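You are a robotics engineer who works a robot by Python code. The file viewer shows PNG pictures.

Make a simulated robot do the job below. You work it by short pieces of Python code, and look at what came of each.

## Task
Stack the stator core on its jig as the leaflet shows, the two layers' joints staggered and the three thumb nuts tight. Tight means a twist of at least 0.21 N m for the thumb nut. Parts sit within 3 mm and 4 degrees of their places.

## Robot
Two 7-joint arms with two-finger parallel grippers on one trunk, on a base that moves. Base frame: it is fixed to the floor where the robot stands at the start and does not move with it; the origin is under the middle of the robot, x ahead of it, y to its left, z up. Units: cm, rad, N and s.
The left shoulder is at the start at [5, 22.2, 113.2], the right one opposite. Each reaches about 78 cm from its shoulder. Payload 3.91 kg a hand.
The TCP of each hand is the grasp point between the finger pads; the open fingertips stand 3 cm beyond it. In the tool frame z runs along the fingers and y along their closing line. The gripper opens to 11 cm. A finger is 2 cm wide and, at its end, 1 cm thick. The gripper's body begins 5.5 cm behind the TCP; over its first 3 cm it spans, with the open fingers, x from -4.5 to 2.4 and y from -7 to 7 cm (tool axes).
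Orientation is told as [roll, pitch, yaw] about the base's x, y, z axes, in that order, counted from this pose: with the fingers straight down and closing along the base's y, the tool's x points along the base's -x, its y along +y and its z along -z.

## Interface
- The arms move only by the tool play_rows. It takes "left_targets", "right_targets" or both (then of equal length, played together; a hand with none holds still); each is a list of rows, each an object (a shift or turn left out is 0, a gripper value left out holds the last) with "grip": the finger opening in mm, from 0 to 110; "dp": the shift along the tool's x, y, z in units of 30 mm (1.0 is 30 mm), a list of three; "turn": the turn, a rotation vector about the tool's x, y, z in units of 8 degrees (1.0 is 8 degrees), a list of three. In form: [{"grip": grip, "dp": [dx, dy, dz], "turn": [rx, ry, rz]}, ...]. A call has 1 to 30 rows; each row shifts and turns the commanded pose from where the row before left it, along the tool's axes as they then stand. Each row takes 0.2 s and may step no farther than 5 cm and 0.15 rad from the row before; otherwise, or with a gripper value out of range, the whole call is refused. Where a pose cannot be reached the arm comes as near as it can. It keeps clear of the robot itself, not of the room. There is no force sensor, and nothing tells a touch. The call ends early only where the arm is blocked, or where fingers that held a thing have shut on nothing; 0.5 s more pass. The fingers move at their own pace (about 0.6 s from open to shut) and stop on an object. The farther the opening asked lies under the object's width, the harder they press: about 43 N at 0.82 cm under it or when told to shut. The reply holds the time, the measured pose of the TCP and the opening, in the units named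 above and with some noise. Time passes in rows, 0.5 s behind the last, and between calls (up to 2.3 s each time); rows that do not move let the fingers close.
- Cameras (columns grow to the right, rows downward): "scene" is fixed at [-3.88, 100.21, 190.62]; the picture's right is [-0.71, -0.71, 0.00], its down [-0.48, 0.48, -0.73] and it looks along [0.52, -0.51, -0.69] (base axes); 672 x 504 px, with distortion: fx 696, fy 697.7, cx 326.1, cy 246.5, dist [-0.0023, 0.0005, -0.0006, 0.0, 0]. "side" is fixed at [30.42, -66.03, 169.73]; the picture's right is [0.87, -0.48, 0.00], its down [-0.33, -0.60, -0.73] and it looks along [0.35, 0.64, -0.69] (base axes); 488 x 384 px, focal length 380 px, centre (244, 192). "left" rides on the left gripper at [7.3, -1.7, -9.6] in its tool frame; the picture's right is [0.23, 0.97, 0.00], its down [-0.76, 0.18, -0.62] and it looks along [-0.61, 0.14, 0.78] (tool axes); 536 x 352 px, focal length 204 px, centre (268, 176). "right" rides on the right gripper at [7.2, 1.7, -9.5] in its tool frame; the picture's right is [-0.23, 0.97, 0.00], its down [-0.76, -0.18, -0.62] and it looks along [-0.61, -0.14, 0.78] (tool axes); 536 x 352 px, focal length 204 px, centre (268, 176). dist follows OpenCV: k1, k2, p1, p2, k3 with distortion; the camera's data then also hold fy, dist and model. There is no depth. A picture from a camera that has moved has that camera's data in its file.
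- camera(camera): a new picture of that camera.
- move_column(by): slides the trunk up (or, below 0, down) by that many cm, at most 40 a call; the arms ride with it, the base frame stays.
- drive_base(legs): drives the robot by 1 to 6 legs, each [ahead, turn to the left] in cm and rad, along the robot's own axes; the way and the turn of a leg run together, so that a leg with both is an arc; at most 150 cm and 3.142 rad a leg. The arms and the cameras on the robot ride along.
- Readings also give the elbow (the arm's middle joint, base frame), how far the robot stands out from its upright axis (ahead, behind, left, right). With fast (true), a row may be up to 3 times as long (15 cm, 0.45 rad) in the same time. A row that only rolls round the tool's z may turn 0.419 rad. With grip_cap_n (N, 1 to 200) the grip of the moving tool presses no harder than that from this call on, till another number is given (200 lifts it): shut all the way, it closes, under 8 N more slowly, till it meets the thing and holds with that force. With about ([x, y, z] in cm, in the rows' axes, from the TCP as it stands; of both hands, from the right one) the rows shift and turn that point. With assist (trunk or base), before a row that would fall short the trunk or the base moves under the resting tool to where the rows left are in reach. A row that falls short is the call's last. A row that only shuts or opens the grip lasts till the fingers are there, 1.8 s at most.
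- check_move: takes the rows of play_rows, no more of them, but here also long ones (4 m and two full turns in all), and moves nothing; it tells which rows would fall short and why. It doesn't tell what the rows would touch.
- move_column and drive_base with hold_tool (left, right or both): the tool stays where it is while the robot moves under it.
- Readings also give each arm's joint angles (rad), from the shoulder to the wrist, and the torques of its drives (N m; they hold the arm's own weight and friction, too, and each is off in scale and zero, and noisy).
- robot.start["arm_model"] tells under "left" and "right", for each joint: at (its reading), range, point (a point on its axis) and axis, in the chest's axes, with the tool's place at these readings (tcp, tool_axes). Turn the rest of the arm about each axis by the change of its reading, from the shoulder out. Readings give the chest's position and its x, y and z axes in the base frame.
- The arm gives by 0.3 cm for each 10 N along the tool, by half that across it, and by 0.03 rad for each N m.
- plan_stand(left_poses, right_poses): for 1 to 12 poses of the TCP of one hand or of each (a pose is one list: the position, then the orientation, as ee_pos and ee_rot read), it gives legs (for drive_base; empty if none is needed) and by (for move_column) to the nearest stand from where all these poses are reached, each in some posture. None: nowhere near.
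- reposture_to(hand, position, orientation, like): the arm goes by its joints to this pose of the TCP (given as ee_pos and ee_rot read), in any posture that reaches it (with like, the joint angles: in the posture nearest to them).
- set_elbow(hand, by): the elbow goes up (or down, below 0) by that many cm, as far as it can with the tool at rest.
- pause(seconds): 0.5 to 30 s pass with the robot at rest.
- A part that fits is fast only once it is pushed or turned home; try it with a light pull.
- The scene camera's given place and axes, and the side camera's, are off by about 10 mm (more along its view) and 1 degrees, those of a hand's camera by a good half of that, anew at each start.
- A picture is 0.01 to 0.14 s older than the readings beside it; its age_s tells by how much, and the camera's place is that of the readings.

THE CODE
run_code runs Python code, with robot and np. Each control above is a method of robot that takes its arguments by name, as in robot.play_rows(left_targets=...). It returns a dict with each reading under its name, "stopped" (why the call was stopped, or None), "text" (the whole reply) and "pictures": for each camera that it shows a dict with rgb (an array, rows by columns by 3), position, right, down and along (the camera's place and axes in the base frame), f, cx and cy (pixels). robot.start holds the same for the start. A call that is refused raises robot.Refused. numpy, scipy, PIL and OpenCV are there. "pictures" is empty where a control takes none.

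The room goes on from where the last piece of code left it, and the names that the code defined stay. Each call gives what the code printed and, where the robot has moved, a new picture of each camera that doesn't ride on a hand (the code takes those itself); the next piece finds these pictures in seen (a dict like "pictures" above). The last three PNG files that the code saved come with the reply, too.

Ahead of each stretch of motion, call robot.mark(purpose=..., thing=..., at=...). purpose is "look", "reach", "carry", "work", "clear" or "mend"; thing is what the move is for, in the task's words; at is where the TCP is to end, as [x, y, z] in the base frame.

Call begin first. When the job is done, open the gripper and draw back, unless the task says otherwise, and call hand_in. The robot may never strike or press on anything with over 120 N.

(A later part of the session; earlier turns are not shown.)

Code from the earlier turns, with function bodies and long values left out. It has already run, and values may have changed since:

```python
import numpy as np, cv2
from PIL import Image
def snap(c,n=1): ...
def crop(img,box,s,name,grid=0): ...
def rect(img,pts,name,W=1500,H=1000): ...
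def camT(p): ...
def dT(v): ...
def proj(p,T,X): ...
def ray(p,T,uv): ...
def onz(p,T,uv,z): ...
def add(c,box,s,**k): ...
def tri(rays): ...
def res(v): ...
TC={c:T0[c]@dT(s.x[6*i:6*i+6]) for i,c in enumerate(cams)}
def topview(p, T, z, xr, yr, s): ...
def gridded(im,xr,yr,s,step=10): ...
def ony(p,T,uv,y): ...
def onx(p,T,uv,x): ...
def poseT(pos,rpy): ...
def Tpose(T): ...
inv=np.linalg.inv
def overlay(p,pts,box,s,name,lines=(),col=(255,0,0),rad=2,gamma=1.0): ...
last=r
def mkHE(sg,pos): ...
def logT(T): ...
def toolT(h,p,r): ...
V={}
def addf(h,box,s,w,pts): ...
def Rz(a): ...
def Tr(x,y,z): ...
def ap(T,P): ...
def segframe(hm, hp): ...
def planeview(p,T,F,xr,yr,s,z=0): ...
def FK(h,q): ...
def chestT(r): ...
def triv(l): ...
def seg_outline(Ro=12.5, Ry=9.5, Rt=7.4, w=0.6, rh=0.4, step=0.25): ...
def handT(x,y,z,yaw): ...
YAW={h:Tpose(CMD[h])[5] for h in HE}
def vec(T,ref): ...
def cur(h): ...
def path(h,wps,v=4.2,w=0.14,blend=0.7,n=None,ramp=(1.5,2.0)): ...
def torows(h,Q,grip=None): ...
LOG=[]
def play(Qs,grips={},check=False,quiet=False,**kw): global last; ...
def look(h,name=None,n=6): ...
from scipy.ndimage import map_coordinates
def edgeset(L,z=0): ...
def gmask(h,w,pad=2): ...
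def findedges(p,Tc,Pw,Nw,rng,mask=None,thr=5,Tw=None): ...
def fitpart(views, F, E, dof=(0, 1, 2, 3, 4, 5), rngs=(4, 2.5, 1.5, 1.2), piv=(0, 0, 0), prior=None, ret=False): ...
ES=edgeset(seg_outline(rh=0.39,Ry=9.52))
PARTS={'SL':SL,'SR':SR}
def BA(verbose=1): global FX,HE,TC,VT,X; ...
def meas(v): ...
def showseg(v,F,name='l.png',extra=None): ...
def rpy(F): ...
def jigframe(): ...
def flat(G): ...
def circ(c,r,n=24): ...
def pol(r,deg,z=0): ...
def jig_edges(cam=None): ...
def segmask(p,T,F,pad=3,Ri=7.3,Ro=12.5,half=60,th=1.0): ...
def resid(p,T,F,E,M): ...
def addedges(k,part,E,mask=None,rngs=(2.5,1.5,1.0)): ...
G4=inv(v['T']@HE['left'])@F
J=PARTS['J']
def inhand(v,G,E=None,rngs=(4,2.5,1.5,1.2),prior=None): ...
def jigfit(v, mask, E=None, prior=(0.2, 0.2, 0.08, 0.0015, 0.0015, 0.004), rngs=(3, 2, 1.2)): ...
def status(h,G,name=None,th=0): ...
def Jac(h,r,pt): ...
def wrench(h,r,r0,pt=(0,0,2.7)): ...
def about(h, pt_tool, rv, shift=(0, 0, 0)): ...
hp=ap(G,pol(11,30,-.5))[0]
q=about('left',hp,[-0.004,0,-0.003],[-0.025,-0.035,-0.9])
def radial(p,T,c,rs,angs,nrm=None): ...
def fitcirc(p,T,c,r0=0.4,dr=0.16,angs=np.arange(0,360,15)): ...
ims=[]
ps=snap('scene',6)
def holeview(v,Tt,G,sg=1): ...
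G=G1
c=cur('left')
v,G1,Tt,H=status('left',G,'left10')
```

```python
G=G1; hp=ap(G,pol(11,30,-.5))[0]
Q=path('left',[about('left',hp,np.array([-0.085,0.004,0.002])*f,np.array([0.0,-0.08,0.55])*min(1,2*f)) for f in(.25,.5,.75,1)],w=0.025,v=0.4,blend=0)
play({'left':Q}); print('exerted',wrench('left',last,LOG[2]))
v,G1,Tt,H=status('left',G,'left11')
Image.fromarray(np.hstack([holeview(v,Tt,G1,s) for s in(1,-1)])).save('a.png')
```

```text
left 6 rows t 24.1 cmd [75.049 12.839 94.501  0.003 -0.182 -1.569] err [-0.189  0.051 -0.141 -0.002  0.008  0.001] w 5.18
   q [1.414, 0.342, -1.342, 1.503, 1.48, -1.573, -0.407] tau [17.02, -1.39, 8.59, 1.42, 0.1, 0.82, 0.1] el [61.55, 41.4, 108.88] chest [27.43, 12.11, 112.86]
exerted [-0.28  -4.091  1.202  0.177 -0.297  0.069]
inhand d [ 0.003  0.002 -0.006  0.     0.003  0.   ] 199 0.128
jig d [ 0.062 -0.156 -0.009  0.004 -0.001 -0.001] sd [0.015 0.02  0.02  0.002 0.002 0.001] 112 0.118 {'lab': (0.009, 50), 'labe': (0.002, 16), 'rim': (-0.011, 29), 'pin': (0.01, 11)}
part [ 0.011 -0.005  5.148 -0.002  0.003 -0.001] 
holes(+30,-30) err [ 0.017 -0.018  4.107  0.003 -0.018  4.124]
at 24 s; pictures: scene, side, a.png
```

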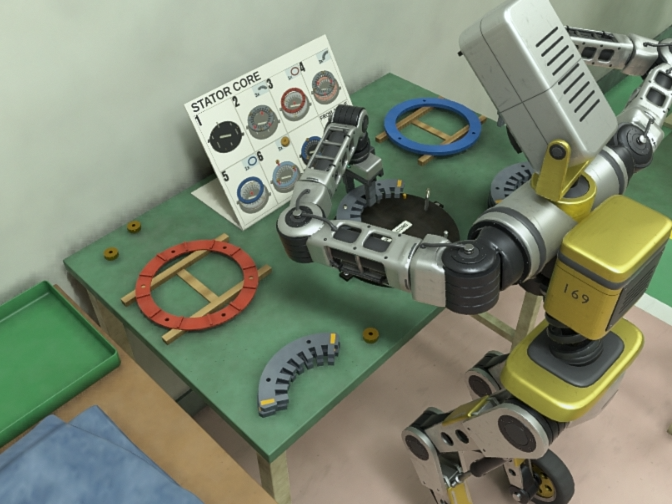

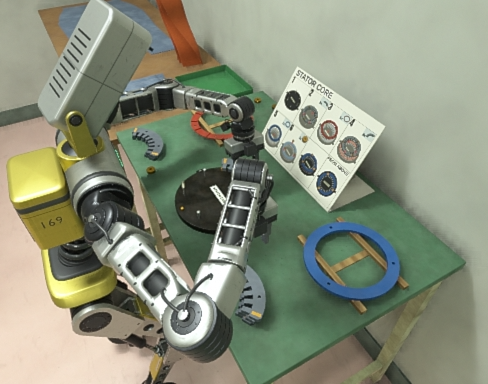

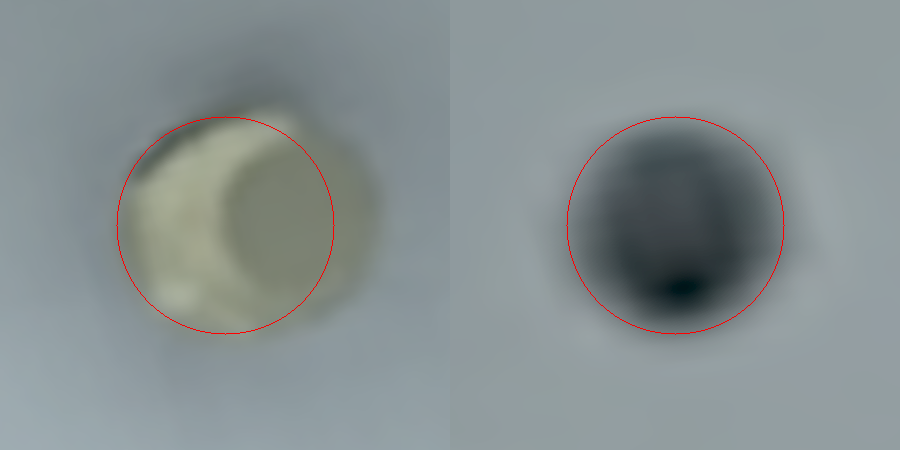

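```python
robot.mark(purpose='carry',thing='first segment of the lower layer',at=[74.9,12.8,90.3])
G=G1; hp=ap(G,pol(11,30,-.5))[0]
Q=path('left',[about('left',hp,[0.033,0,0],[0,0.03,-0.15]),about('left',hp,[0.033,0,0],[0,0.03,-0.7])],w=0.03,v=0.25,blend=0)
play({'left':Q}); print('exerted',wrench('left',last,LOG[2]))
v,G1,Tt,H=status('left',G,'left12')
Image.fromarray(np.hstack([holeview(v,Tt,G1,s) for s in(1,-1)])).save('a.png')
```

```text
left 6 rows t 25.5 cmd [75.049 12.777 93.637  0.003 -0.149 -1.569] err [-0.209  0.133 -0.077 -0.001  0.004  0.   ] w 5.18
   q [1.412, 0.323, -1.363, 1.487, 1.463, -1.581, -0.401] tau [16.99, -1.68, 8.54, 0.99, 0.17, 0.98, 0.09] el [61.92, 40.98, 108.65] chest [27.42, 12.13, 112.86]
exerted [ 1.341 -5.102  0.627  0.199  0.038  0.004]
inhand d [-0.002 -0.001  0.005  0.001 -0.002 -0.   ] 198 0.128
jig d [ 0.037 -0.085 -0.009  0.004 -0.001 -0.001] sd [0.012 0.018 0.017 0.001 0.001 0.001] 115 0.103 {'lab': (0.008, 50), 'labe': (-0.0, 16), 'rim': (-0.008, 32), 'pin': (0.016, 11)}
part [-0.006 -0.011  4.326  0.03   0.001 -0.002] 
holes(+30,-30) err [ 0.006 -0.02   3.477 -0.019 -0.015  3.149]
at 25 s; pictures: scene, side, a.png
```

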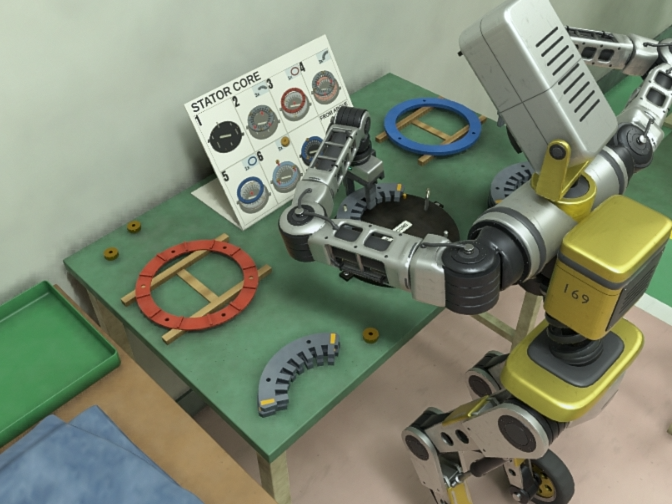

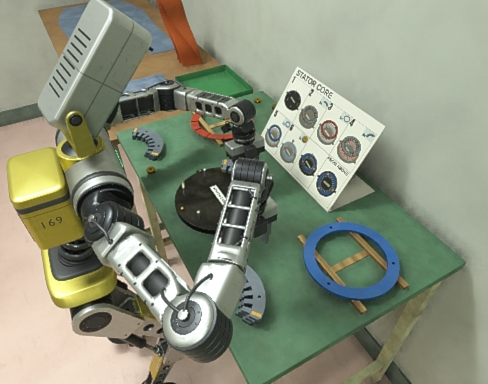

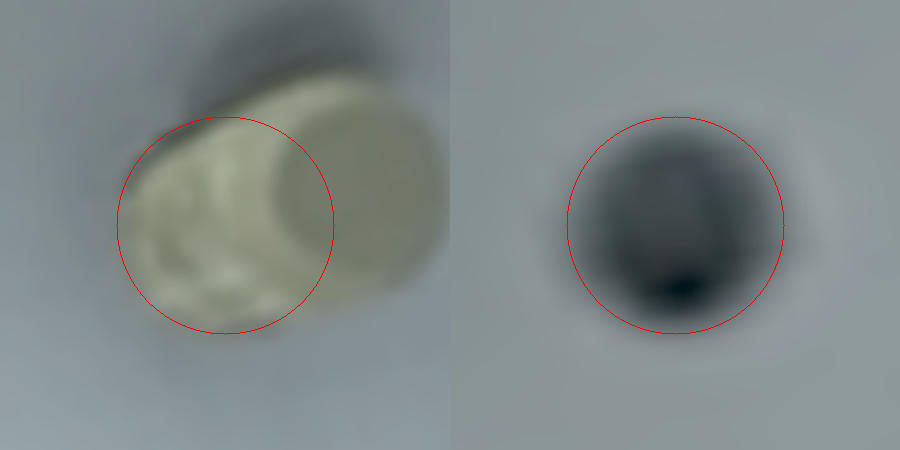

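```python
G=G1
Q=path('left',[about('left',hp,[0,0,0.0015],[0,0.08,-0.7])],v=0.3,blend=0)
play({'left':Q}); print('exerted',wrench('left',last,LOG[2]))
v,G1,Tt,H=status('left',G,'left13')
Image.fromarray(np.hstack([holeview(v,Tt,G1,s) for s in(1,-1)])).save('a.png')
```

```text
left 5 rows t 26.5 cmd [75.057 12.858 92.937  0.003 -0.149 -1.568] err [-0.257  0.042 -0.037 -0.001  0.006 -0.002] w 5.18
   q [1.4, 0.326, -1.381, 1.489, 1.452, -1.557, -0.403] tau [16.5, -1.14, 8.78, 1.61, 0.21, 1.27, 0.03] el [61.66, 41.46, 108.74] chest [27.42, 12.18, 113.21]
exerted [-0.279 -3.991  0.186 -0.318 -0.378  0.001]
inhand d [-0.     0.     0.002  0.001 -0.001 -0.   ] 201 0.147
jig d [ 0.05  -0.108 -0.038  0.005 -0.001 -0.002] sd [0.012 0.017 0.018 0.001 0.002 0.001] 114 0.104 {'lab': (0.006, 50), 'labe': (-0.001, 16), 'rim': (-0.003, 30), 'pin': (0.009, 12)}
part [-0.021 -0.003  3.62   0.031 -0.001 -0.001] 
holes(+30,-30) err [-0.013 -0.004  2.802 -0.028  0.001  2.466]
at 27 s; pictures: scene, side, a.png
```

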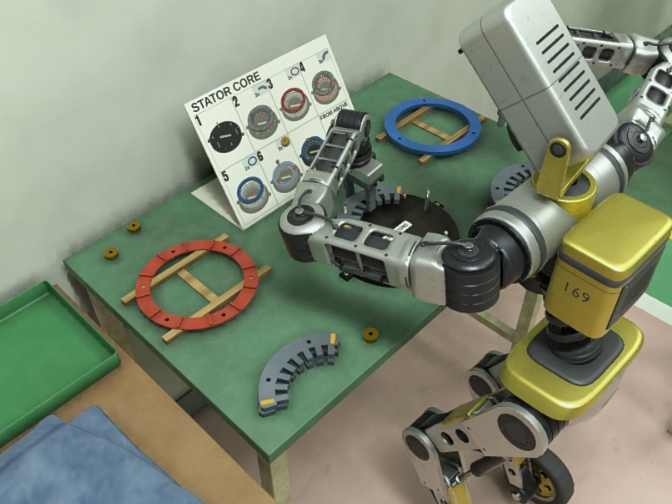

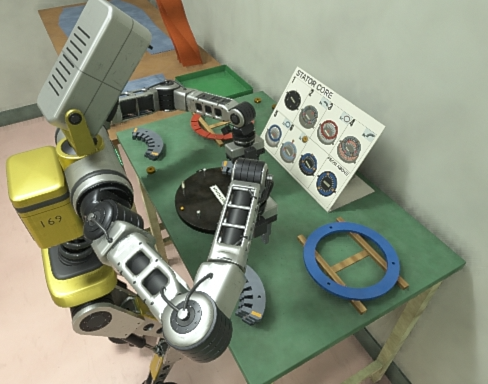

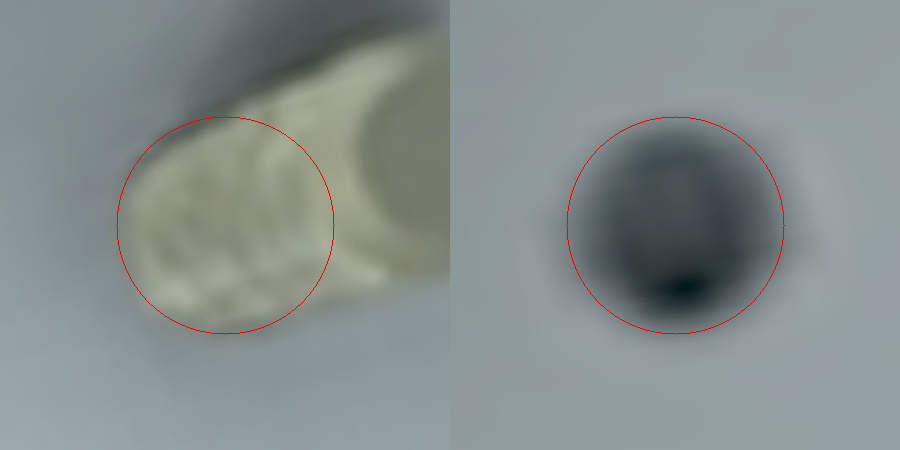

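```python
G=G1
Q=path('left',[about('left',hp,[-0.03,0,0],[-0.03,0.15,-1.5]),about('left',hp,[-0.03,0,0],[-0.03,0.15,-2.85])],v=0.6,blend=0.3)
play({'left':Q}); print('exerted',wrench('left',last,LOG[2]))
v,G1,Tt,H=status('left',G,'left14')
showseg(v,v['T']@G1)
# the next segment on the stack, from the fixed cameras
def fixedfit(F,E,dof=(0,1,5),cs=('scene','side'),rngs=(2.5,1.5,1.0),masks={},pics=None,piv=(10,0,0)):
    pics=pics or {c:snap(c,6) for c in cs}
    F,I=fitpart([(pics[c],TC[c],masks.get(c)) for c in cs],F,E,dof=dof,piv=piv,rngs=rngs); return F,I,pics
best=None; pics=None
for dx in(-1.0,-0.6,-0.2):
  for dy in(-.5,0,.5):
    F,I,pics=fixedfit(PARTS['SL']@Tr(dx,dy,-1),ES,pics=pics)
    if best is None or I['n']/(I['mad']+.1)>best[0]: best=(I['n']/(I['mad']+.1),F,I)
SL2=best[1]; print(rpy(SL2),best[2]['n'],best[2]['mad'])
overlay(pics['scene'],proj(pics['scene'],TC['scene'],ap(SL2,ES[0])),(250,318,345,422),8,'a.png',gamma=0.7,rad=1);
```

```text
left 7 rows t 28.1 cmd [75.027 13.091 90.236  0.003 -0.179 -1.568] err [-0.157  0.009  0.334 -0.006  0.     0.002] w 5.18
   q [1.342, 0.347, -1.386, 1.492, 1.424, -1.494, -0.424] tau [15.64, -0.46, 7.62, 0.95, -0.08, 0.32, 0.11] el [61.23, 42.02, 107.3] chest [27.41, 12.14, 113.22]
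exerted [-0.177 -2.158 -1.332  0.196 -0.246  0.071]
inhand d [ 0.013  0.005 -0.    -0.    -0.003  0.002] 190 0.146
jig d [ 0.089 -0.069  0.07   0.004  0.    -0.003] sd [0.007 0.017 0.012 0.001 0.001 0.002] 96 0.089 {'lab': (0.004, 50), 'labe': (-0.0, 16), 'rim': (-0.006, 24)}
part [ 0.022 -0.038  1.146 -0.004 -0.001  0.005] 
holes(+30,-30) err [-0.006  0.009  0.136  0.05   0.009  0.181]
[46.862 51.038 87.49   0.     0.     0.087] 578 0.22725242641070997
at 28 s; pictures: scene, side, l.png, a.png
```

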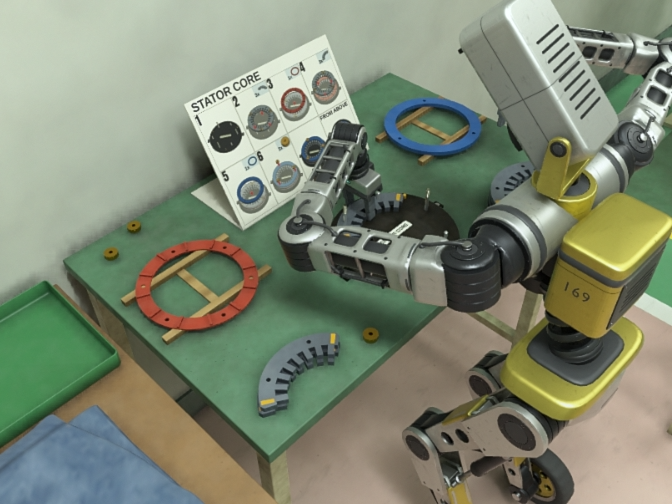

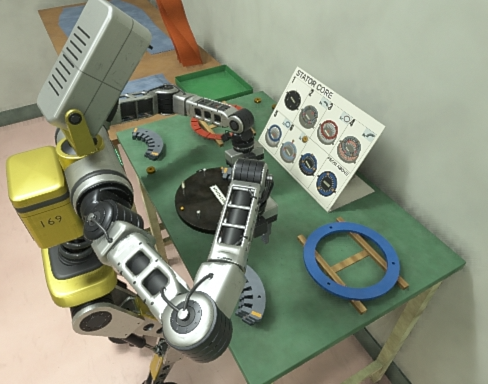

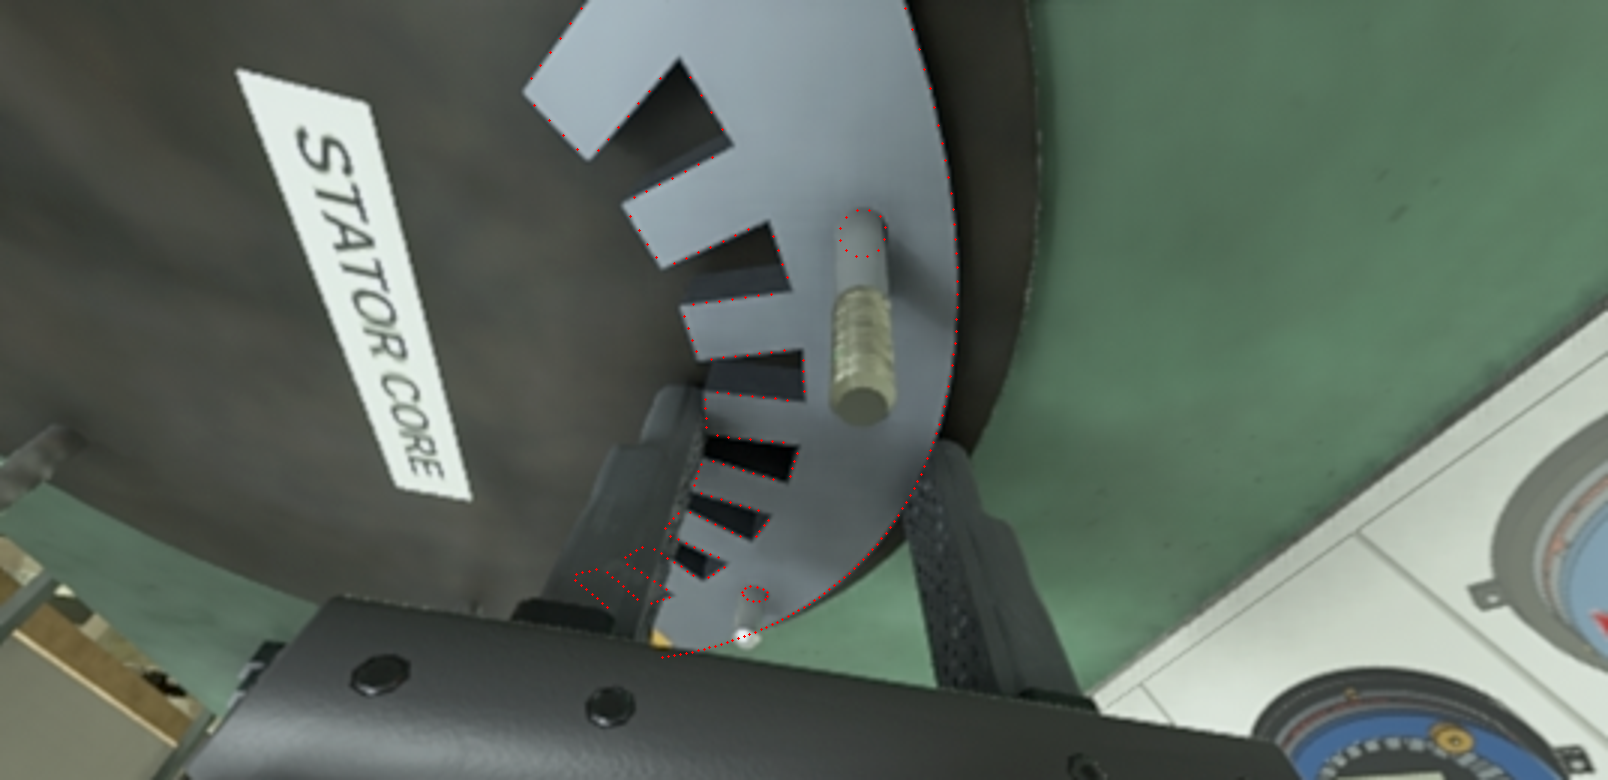

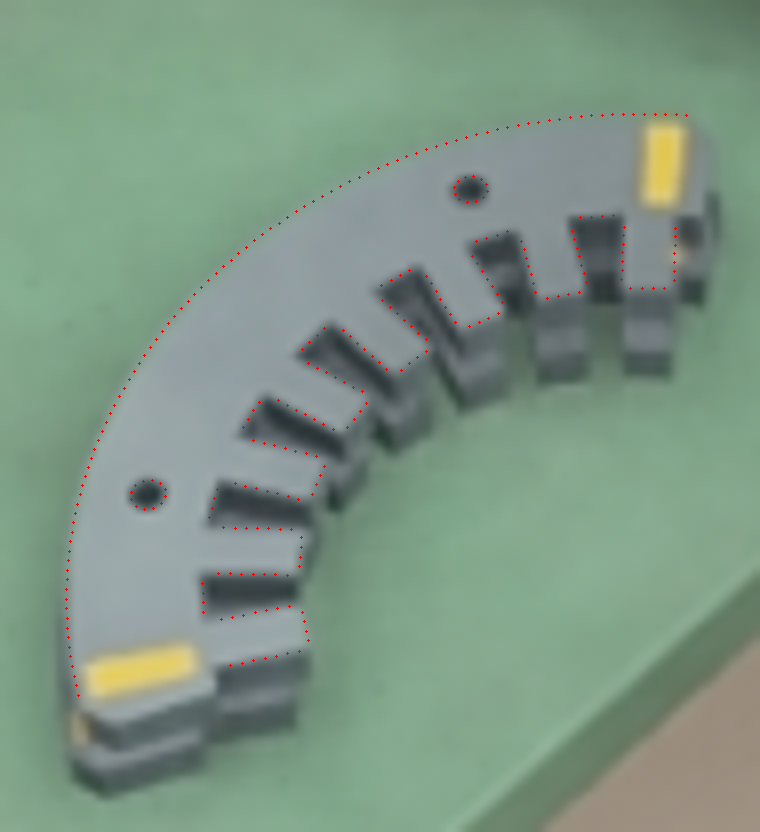

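```python
def hold(h,n=1): return np.array([cur(h)]*n)
robot.mark(purpose='clear',thing='first segment of the lower layer',at=[74.9,13.0,98.0])
play({'left':hold('left')},{'left':68},quiet=True)
v,G1,Tt,H=status('left',G1,'left15')
g=ap(SL2,[9.915,0,0])[0]; a=logT(SL2)[5]
robot.mark(purpose='reach',thing='second segment of the lower layer',at=[float(g[0]),float(g[1]),float(g[2]+2.2)])
c=cur('left'); bias=np.array([0,0.06,0.0,0.004,-0.002,0.002])
up=np.array([c[0],c[1]+0.6,99.5,0.004,-0.06,c[5]]); pre=np.array([g[0],g[1],g[2]+5.0,0,0,a-np.pi/2])+bias
play({'left':path('left',[up,pre+[0,0,4,0,0,0],pre],blend=0.5,ramp=(2,3))})
v=look('left','left16'); T=v['T']@HE['left']
F,I=fitpart([(v['p'],T,gmask('left',v['w']))],SL2,ES,piv=(10,0,0),prior=[1,1,1,.002,.002,.1]); print(I['x'],I['n'],I['mad']); showseg(v,F)
```

```text
inhand d [-0.094 -0.06   0.169 -0.005  0.008 -0.001] 238 0.141
jig d [ 0.102 -0.072  0.014  0.005  0.002 -0.003] sd [0.011 0.019 0.016 0.002 0.002 0.002] 96 0.093 {'lab': (0.003, 50), 'labe': (0.002, 12), 'rim': (-0.002, 28)}
part [ 0.011 -0.037  1.141 -0.004  0.     0.005] 
holes(+30,-30) err [-0.019  0.013  0.118  0.041  0.013  0.161]
left 16 rows t 32.9 cmd [56.739 51.96  92.49   0.004 -0.002 -1.482] err [-0.139  0.11   0.09  -0.002 -0.003 -0.   ] w 6.83
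   q [1.281, 1.759, -1.382, 2.218, 1.559, -1.457, -0.993] tau [2.9, 3.43, 5.09, -0.2, -0.07, 0.05, 0.08] el [30.23, 63.74, 114.52] chest [27.39, 12.15, 113.2]
[ 0.027 -0.043 -0.21  -0.002  0.002 -0.001] 263 0.13896782036216052
at 33 s; pictures: scene, side, l.png
```

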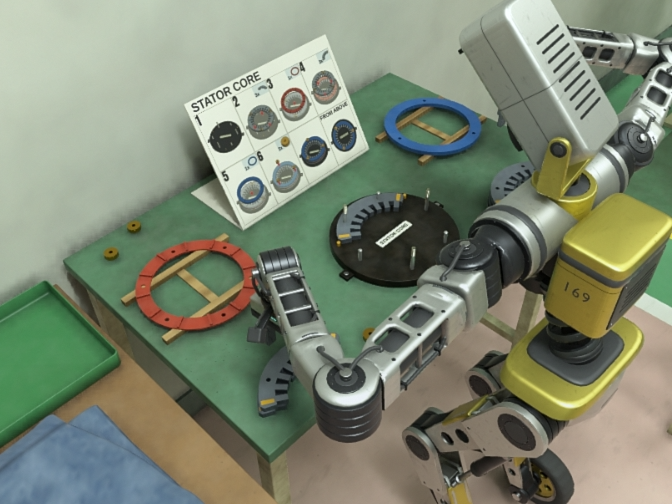

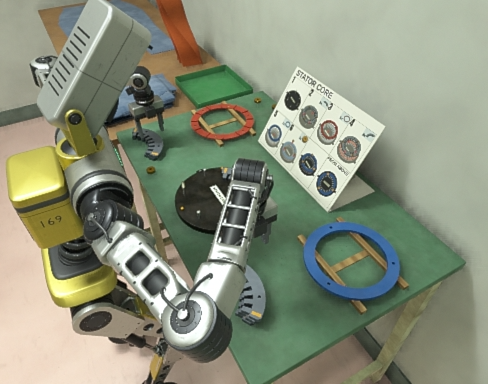

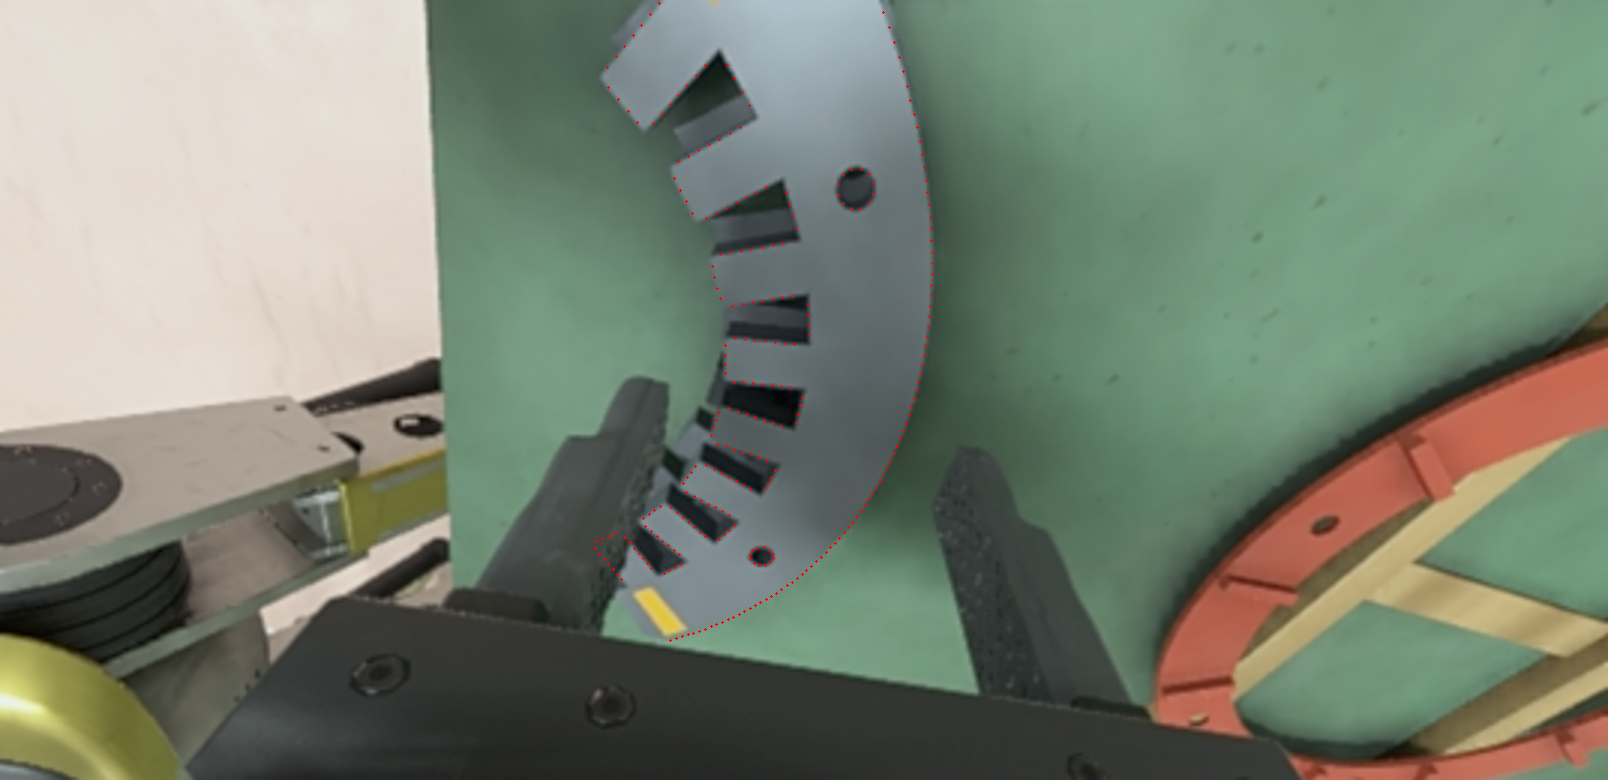

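```python
TH=1.2
def goal(h,v,Tgoal):
    # commanded pose that brings the tool, seen at v['T'], to Tgoal
    return cur(h)+vec(Tgoal,YAW[h])-vec(v['T'],YAW[h])
def grasp(h,v,F,sg,r=9.915,dz=2.1,w0=68,vv=1.5):
    g=ap(F,[r,0,0])[0]; a=np.arctan2(F[1,0],F[0,0])
    Q=path(h,[goal(h,v,handT(g[0],g[1],g[2]+dz,a+sg*np.pi/2))],v=vv); Q=np.vstack([Q,Q[-1:]])
    play({h:Q},{h:[w0]*(len(Q)-1)+[0]})
    v=look(h); G=inhand(v,inv(v['T'])@F); print('grip point in tool',ap(G,[r,0,0])[0]); return v,G
def status(h,G,name=None,th=0,placed=(),z0=0):
    v=look(h,name); G1=inhand(v,G); m=segmask(v['p'],HE[h],G1,th=TH)
    for F in placed: m|=segmask(v['p'],inv(J)@v['T']@HE[h],F,th=TH)
    Tt=jigfit(v,m); S=Rz(-np.radians(th))@Tt@G1; v['G']=G1; v['Tt']=Tt
    H=ap(S,[pol(11,30,-TH/2),pol(11,-30,-TH/2)])-[pol(11,30,z0+TH/2),pol(11,-30,z0+TH/2)]; print('part',rpy(S),'\nholes(+30,-30) err',H.ravel())
    return v,G1,Tt,H
def segtarget(th,zb,sg,tilt=0.03):
    # segment pose in the jig frame: stud hole (sg*30deg) bottom at height zb, stud end raised by tilt
    c=pol(11,30*sg,-TH); return Rz(np.radians(th))@Tr(0,0,zb+TH)@Tr(*c)@dT(np.array([0,0,0,sg*tilt,0,0]))@Tr(*-c)
SL2=F
v,G=grasp('left',v,F,-1)
if abs(v['w']-5.18)<0.1:
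    G=flat(G); c=cur('left')
    hov=vec(J@segtarget(120,6.4,1)@inv(G),0.5)+[0.08,0.08,0.05,0,-0.002,0]
    robot.mark(purpose='carry',thing='second segment of the lower layer',at=[float(hov[0]),float(hov[1]),90.3])
    play({'left':path('left',[np.r_[c[:2],98.5,c[3:]],hov+[0,0,2,0,0,0],hov],v=3.8,ramp=(3,3),blend=0.5)}); r0=last
    placed=[Tr(0,0,TH)]
    v,G,Tt,H=status('left',G,'left17',120,placed)
    showseg(v,v['T']@G,extra=ap(v['T']@inv(Tt),v['E'][0][v['I']['M'][0][0]]))
```

```text
left 5 rows t 34.9 cmd [56.884 51.766 89.317  0.002  0.003 -1.485] err [-0.184  0.004 -0.057 -0.003  0.001  0.001] w 5.14
   q [1.218, 1.724, -1.44, 2.204, 1.484, -1.368, -0.965] tau [4.0, 2.94, 5.08, -0.09, 0.09, -0.29, 0.11] el [31.25, 63.86, 114.4] chest [27.39, 12.15, 113.2]
inhand d [ 0.015  0.081 -0.033 -0.001  0.009  0.012] 188 0.147
grip point in tool [0.111 0.003 2.08 ]
left 21 rows t 39.7 cmd [60.247 21.273 96.519 -0.     0.028  0.513] err [-0.107  0.037  0.011 -0.001  0.001 -0.005] w 5.14
   q [1.445, 0.648, -1.354, 2.19, 1.593, -1.728, 2.07] tau [12.48, 0.77, 7.31, -0.35, 0.12, 0.17, 0.02] el [58.4, 50.03, 110.64] chest [27.38, 12.04, 113.34]
inhand d [ 0.001  0.001  0.002 -0.006  0.018  0.   ] 190 0.144
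jig d [ 0.037  0.108  0.056  0.    -0.     0.001] sd [0.021 0.017 0.017 0.001 0.001 0.002] 80 0.179 {'lab': (0.022, 49), 'labe': (-0.008, 14), 'rim': (0.003, 6), 'pin': (-0.012, 5)}
part [-0.019 -0.03   7.634  0.024  0.019 -0.004] 
holes(+30,-30) err [-0.009 -0.052  6.388 -0.054 -0.049  6.128]
at 40 s; pictures: scene, side, l.png
```

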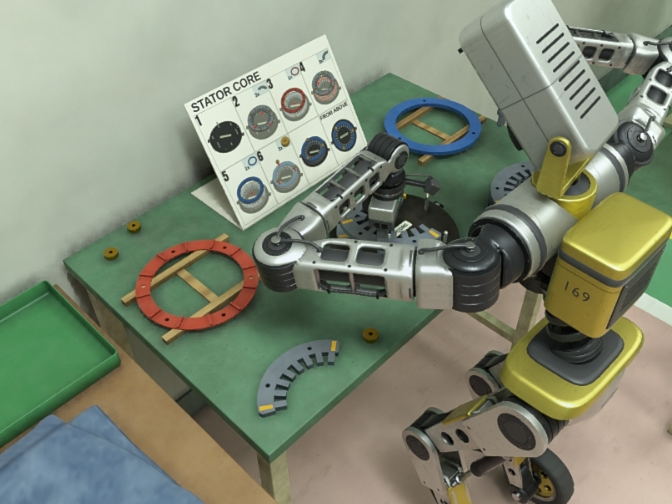

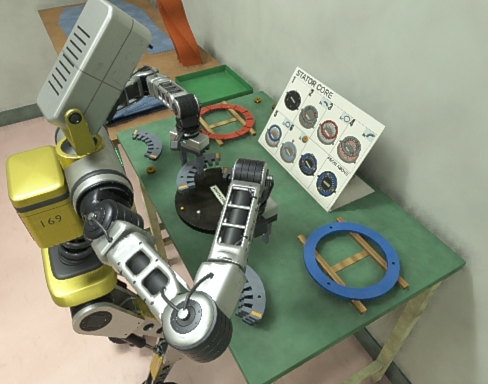

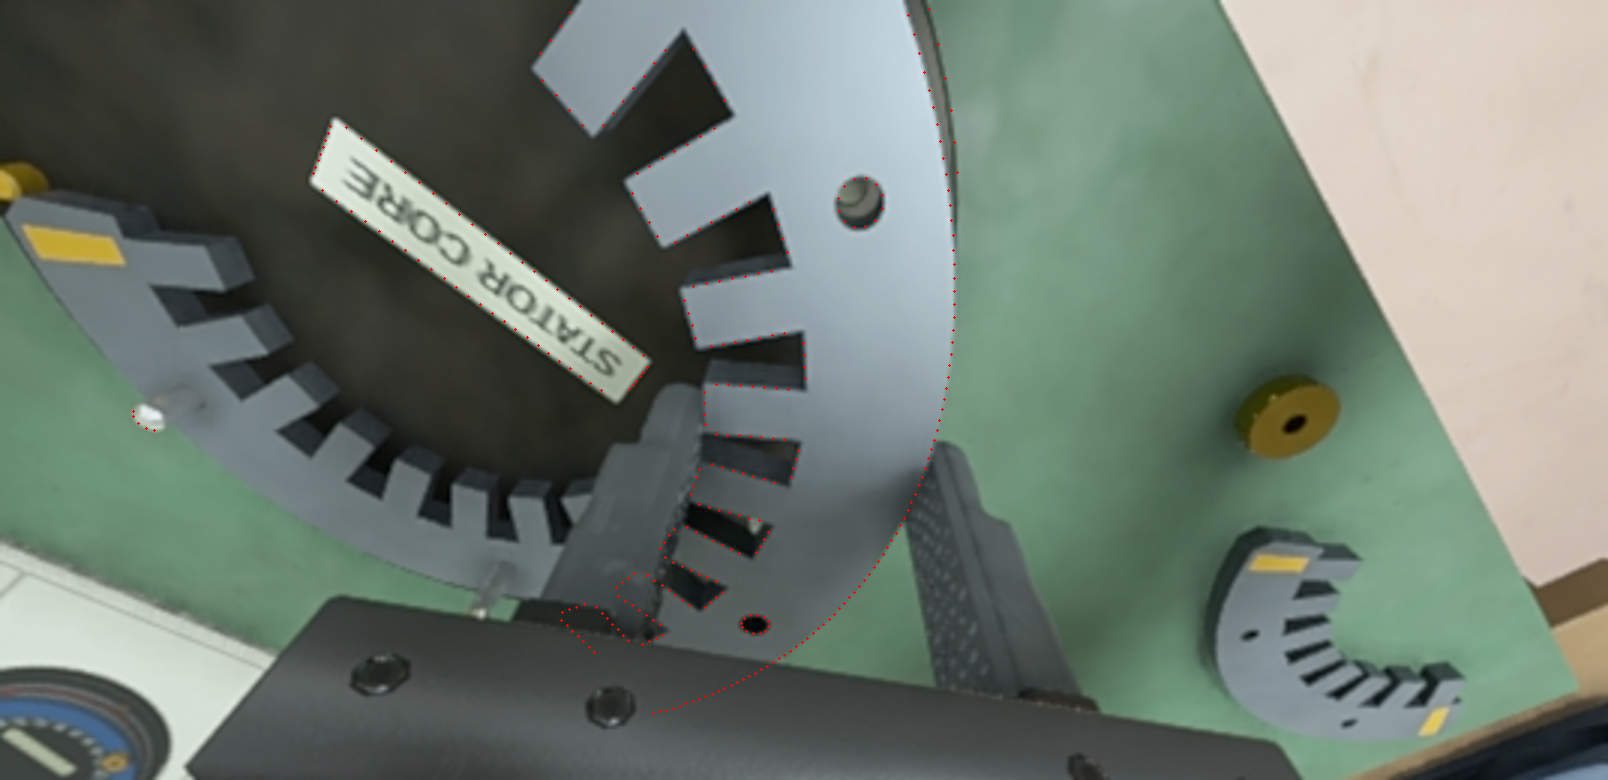

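```python
def moveE(F,E,tag=''): return (ap(F,E[0]),E[1]@F[:3,:3].T,np.array([tag+k for k in E[2]]))
def catE(Es): return tuple(np.concatenate([e[i] for e in Es]) for i in range(3))
def selE(E,k): return tuple(x[k] for x in E)
def unmasked(p,T,E,m):
    uv=proj(p,T,E[0]); H,W=m.shape
    return selE(E,~m[np.clip(uv[:,1].astype(int),0,H-1),np.clip(uv[:,0].astype(int),0,W-1)])
ESn=selE(ES,ES[2]!='hole')
def status(h,G,name=None,th=0,placed=(),z0=0,v=None,Ex=None,mx=None):
    v=v or look(h,name); G1=inhand(v,G); m=segmask(v['p'],HE[h],G1,th=TH); T=inv(J)@v['T']@HE[h]
    E=jig_edges(T[:3,3]); pin=selE(E,E[2]=='pin'); E=selE(E,E[2]!='pin')
    for F in placed: E=unmasked(v['p'],T,E,segmask(v['p'],T,F,th=TH))
    E=catE([E]+[moveE(F,ESn,'s') for F in placed])
    Tt=jigfit(v,m,E); S=Rz(-np.radians(th))@Tt@G1; v['G']=G1; v['Tt']=Tt
    H=ap(S,[pol(11,30,-TH/2),pol(11,-30,-TH/2)])-[pol(11,30,z0+TH/2),pol(11,-30,z0+TH/2)]; print('part',rpy(S),'\nholes(+30,-30) err',H.ravel())
    return v,G1,Tt,H
v,G,Tt,H=status('left',G,None,120,placed,v=v)
F,I=fitpart([(v['p'],Tt@HE['left'],gmask('left',v['w'])|segmask(v['p'],HE['left'],G,th=TH))],placed[0],ESn,dof=(0,1,2,5),piv=(10,0,0)); print(I['x'],I['sd'])
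a=overlay(v['p'],proj(v['p'],Tt@HE['left'],circ(pol(11,150,5.78),0.32)),(266,46,306,86),14,'a.png',rad=1,gamma=0.6)
```

```text
inhand d [-0. -0.  0.  0. -0. -0.] 190 0.144
jig d [ 0.138  0.043 -0.091  0.001  0.     0.001] sd [0.017 0.02  0.02  0.001 0.001 0.001] 274 0.196 {'sside': (0.014, 88), 'rim': (0.009, 4), 'stip': (0.019, 28), 'labe': (0.009, 14), 'lab': (0.035, 49), 'sroot': (-0.027, 20), 'souter': (-0.025, 65)}
part [ 0.087  0.028  7.786  0.024  0.019 -0.004] 
holes(+30,-30) err [0.098 0.003 6.535 0.049 0.006 6.275]
[ 0.056 -0.02  -0.06   0.001] [0.018 0.009 0.019 0.002]
at 40 s; pictures: a.png
```

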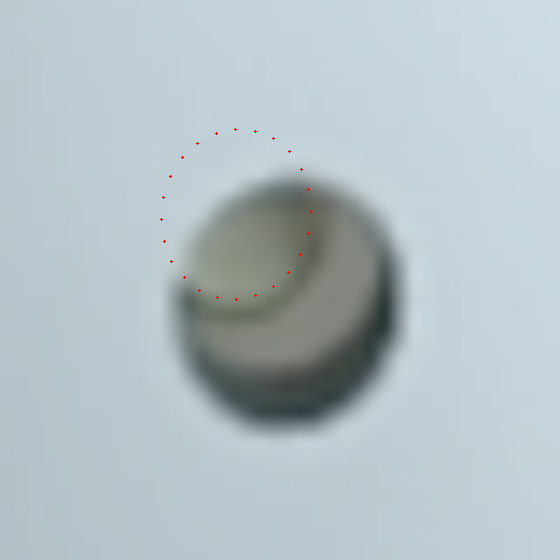

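```python
def step(h,G,th,sg,wps,v=0.4,blend=0.3):
    # wps: (shift, turn) in the slot's frame, about the stud's hole
    R=(J@Rz(np.radians(th)))[:3,:3]; hp=ap(G,pol(11,30*sg,-TH/2))[0]
    play({h:path(h,[about(h,hp,R@np.array(rv,float),R@np.array(s,float)) for s,rv in wps],v=v,w=0.03,blend=blend)})
    print('exerted',np.r_[R.T@wrench(h,last,r0)[:3]])
def slipped(G,G1): return np.abs(logT(inv(G)@G1)[3])>0.012
h,th,sg='left',120,1; i=0
step(h,G,th,sg,[([-0.09,0,-0.3],[0.006,-0.012,0.004]),([-0.09,0,-1.2],[0.006,-0.012,0.004])])
v,G1,Tt,H=status(h,G,'left18',th,placed)
ims=[holeview(v,Tt,G1,sg)]
if not slipped(G,G1) and H[i,2]<5.5:
    G=G1; dz=3.4-H[i,2]
    step(h,G,th,sg,[([0,-0.28,-0.7],[0,0,0]),([0,-0.28,dz],[0,0,0])],v=0.45)
    v,G1,Tt,H=status(h,G,'left19',th,placed); ims.append(holeview(v,Tt,G1,sg))
Image.fromarray(np.hstack(ims)).save('a.png')
```

```text
left 5 rows t 41.2 cmd [60.307 21.195 95.29   0.012  0.034  0.517] err [-0.107  0.075 -0.02  -0.001 -0.004  0.001] w 5.14
   q [1.421, 0.642, -1.379, 2.18, 1.562, -1.717, 2.07] tau [12.09, -0.01, 7.19, 0.24, 0.01, 0.22, 0.11] el [58.13, 49.68, 110.15] chest [27.38, 12.05, 113.34]
exerted [-0.406  2.374 -0.858]
inhand d [-0.002 -0.004  0.01   0.003 -0.006  0.   ] 190 0.14
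jig d [ 0.023  0.022 -0.016  0.    -0.     0.002] sd [0.016 0.015 0.021 0.001 0.001 0.001] 251 0.166 {'sside': (0.011, 84), 'rim': (0.105, 7), 'stip': (0.024, 24), 'labe': (-0.001, 11), 'lab': (0.029, 50), 'sroot': (-0.02, 20), 'souter': (-0.007, 49)}
part [-0.006 -0.144  6.302  0.027  0.001  0.006] 
holes(+30,-30) err [-0.037 -0.077  5.241  0.024 -0.073  4.945]
left 6 rows t 42.8 cmd [60.55  21.335 93.448  0.012  0.034  0.517] err [-0.19  -0.115  0.142  0.001  0.001 -0.004] w 5.14
   q [1.386, 0.646, -1.405, 2.175, 1.517, -1.693, 2.054] tau [12.13, 1.15, 7.46, -0.8, -0.82, 0.26, 0.22] el [57.94, 49.9, 109.09] chest [27.34, 12.05, 113.34]
exerted [-1.063 -1.227 -2.543]
inhand d [ 0.003  0.003 -0.001 -0.001  0.002  0.   ] 186 0.16
jig d [ 0.117  0.141  0.019  0.     0.002 -0.001] sd [0.016 0.015 0.018 0.001 0.001 0.001] 231 0.186 {'sside': (0.01, 83), 'rim': (0.02, 10), 'stip': (0.03, 24), 'labe': (-0.002, 8), 'lab': (0.02, 49), 'sroot': (-0.013, 20), 'souter': (-0.009, 31)}
part [-0.076 -0.098  4.572  0.029  0.002  0.003] 
holes(+30,-30) err [-0.093 -0.056  3.51  -0.062 -0.051  3.191]
at 43 s; pictures: scene, side, a.png
```

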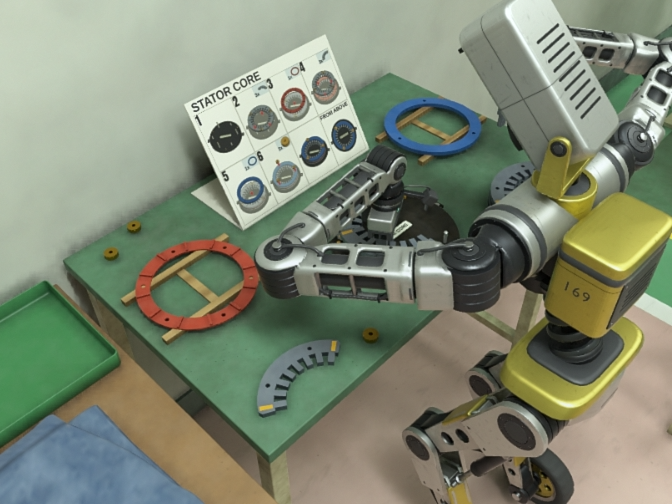

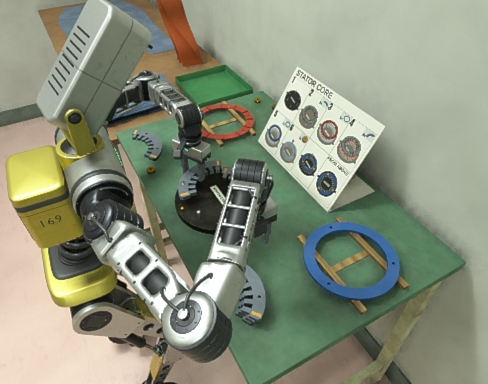

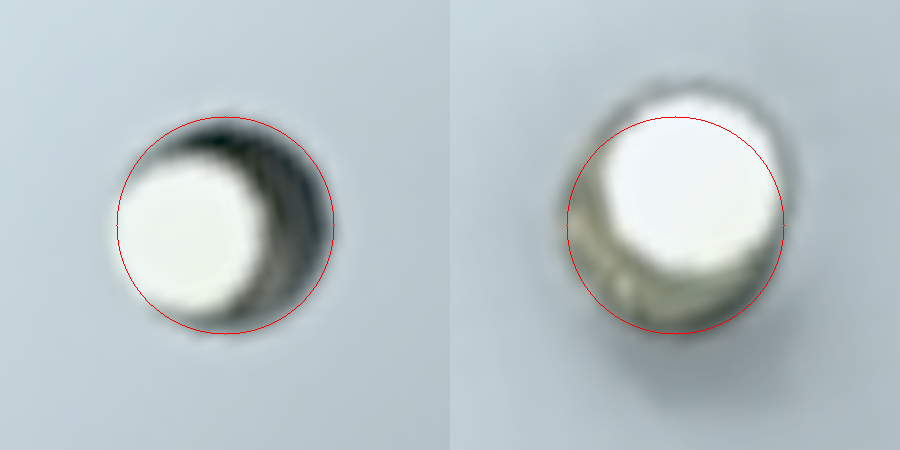

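```python
G=G1
step(h,G,th,sg,[([0,0,-0.75],[0,0,-0.002])],v=0.3)
v,G1,Tt,H=status(h,G,'left20',th,placed)
if not slipped(G,G1) and H[1-i,2]<2.6:
    G=G1; dz=-H[i,2]
    step(h,G,th,sg,[([0,0.15,dz/2],[-0.03,0,0]),([0,0.2,dz],[-0.03,0,0])],v=0.6)
    v,G1,Tt,H=status(h,G,'left21',th,placed)
showseg(v,v['T']@G1)
def findseg(F0,cs=('scene','side')):
    best=None; pics=None
    for dx in(-1.0,-0.6,-0.2):
      for dy in(-.5,0,.5):
        F,I,pics=fixedfit(F0@Tr(dx,dy,0),ES,pics=pics,cs=cs)
        if best is None or I['n']/(I['mad']+.1)>best[0]: best=(I['n']/(I['mad']+.1),F,I)
    print(rpy(best[1]),best[2]['n'],best[2]['mad']); return best[1],pics
SL3,pics=findseg(SL2@Tr(0,0,-TH))
overlay(pics['scene'],proj(pics['scene'],TC['scene'],ap(SL3,ES[0])),(250,318,345,422),6,'a.png',gamma=0.7,rad=1);
```

```text
left 5 rows t 44.0 cmd [60.556 21.326 92.698  0.012  0.034  0.515] err [-0.276 -0.026  0.152  0.     0.003 -0.003] w 5.14
   q [1.372, 0.648, -1.417, 2.173, 1.496, -1.682, 2.049] tau [12.2, 1.11, 7.43, -0.48, -0.72, 0.27, 0.21] el [57.83, 50.03, 108.55] chest [27.35, 12.05, 113.34]
exerted [-0.397 -0.434 -2.215]
inhand d [-0.003 -0.003  0.014  0.003 -0.01   0.   ] 187 0.179
jig d [ 0.038  0.162 -0.004  0.     0.001 -0.   ] sd [0.015 0.013 0.015 0.001 0.001 0.001] 228 0.196 {'sside': (0.007, 82), 'rim': (0.027, 12), 'stip': (0.026, 24), 'labe': (-0.001, 8), 'lab': (0.02, 49), 'sroot': (-0.014, 18), 'souter': (-0.012, 29)}
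part [-0.066 -0.094  3.767  0.035 -0.008  0.002] 
holes(+30,-30) err [-0.075 -0.056  2.832 -0.048 -0.049  2.449]
left 7 rows t 45.7 cmd [60.317 21.188 90.035  0.012  0.004  0.515] err [-0.117  0.002  0.295  0.001  0.004 -0.006] w 5.14
   q [1.339, 0.642, -1.48, 2.176, 1.405, -1.642, 2.058] tau [11.95, 0.36, 7.39, 0.14, -0.65, 0.37, 0.15] el [57.75, 49.41, 107.61] chest [27.36, 12.13, 113.28]
exerted [-0.531  1.687 -2.087]
inhand d [ 0.009  0.008 -0.005 -0.003  0.001  0.002] 186 0.138
jig d [ 0.016  0.1    0.106 -0.     0.    -0.002] sd [0.011 0.012 0.012 0.001 0.001 0.001] 167 0.14 {'sside': (0.005, 42), 'rim': (0.0, 13), 'stip': (0.021, 15), 'labe': (-0.002, 8), 'lab': (0.016, 49), 'sroot': (-0.013, 11), 'souter': (-0.009, 23)}
part [-0.109 -0.041  1.171  0.004 -0.007  0.003] 
holes(+30,-30) err [-0.121 -0.011  0.064 -0.089 -0.011  0.018]
[46.635 51.705 86.096 -0.002  0.002  0.049] 583 0.10783818443285417
at 46 s; pictures: scene, side, l.png, a.png
```

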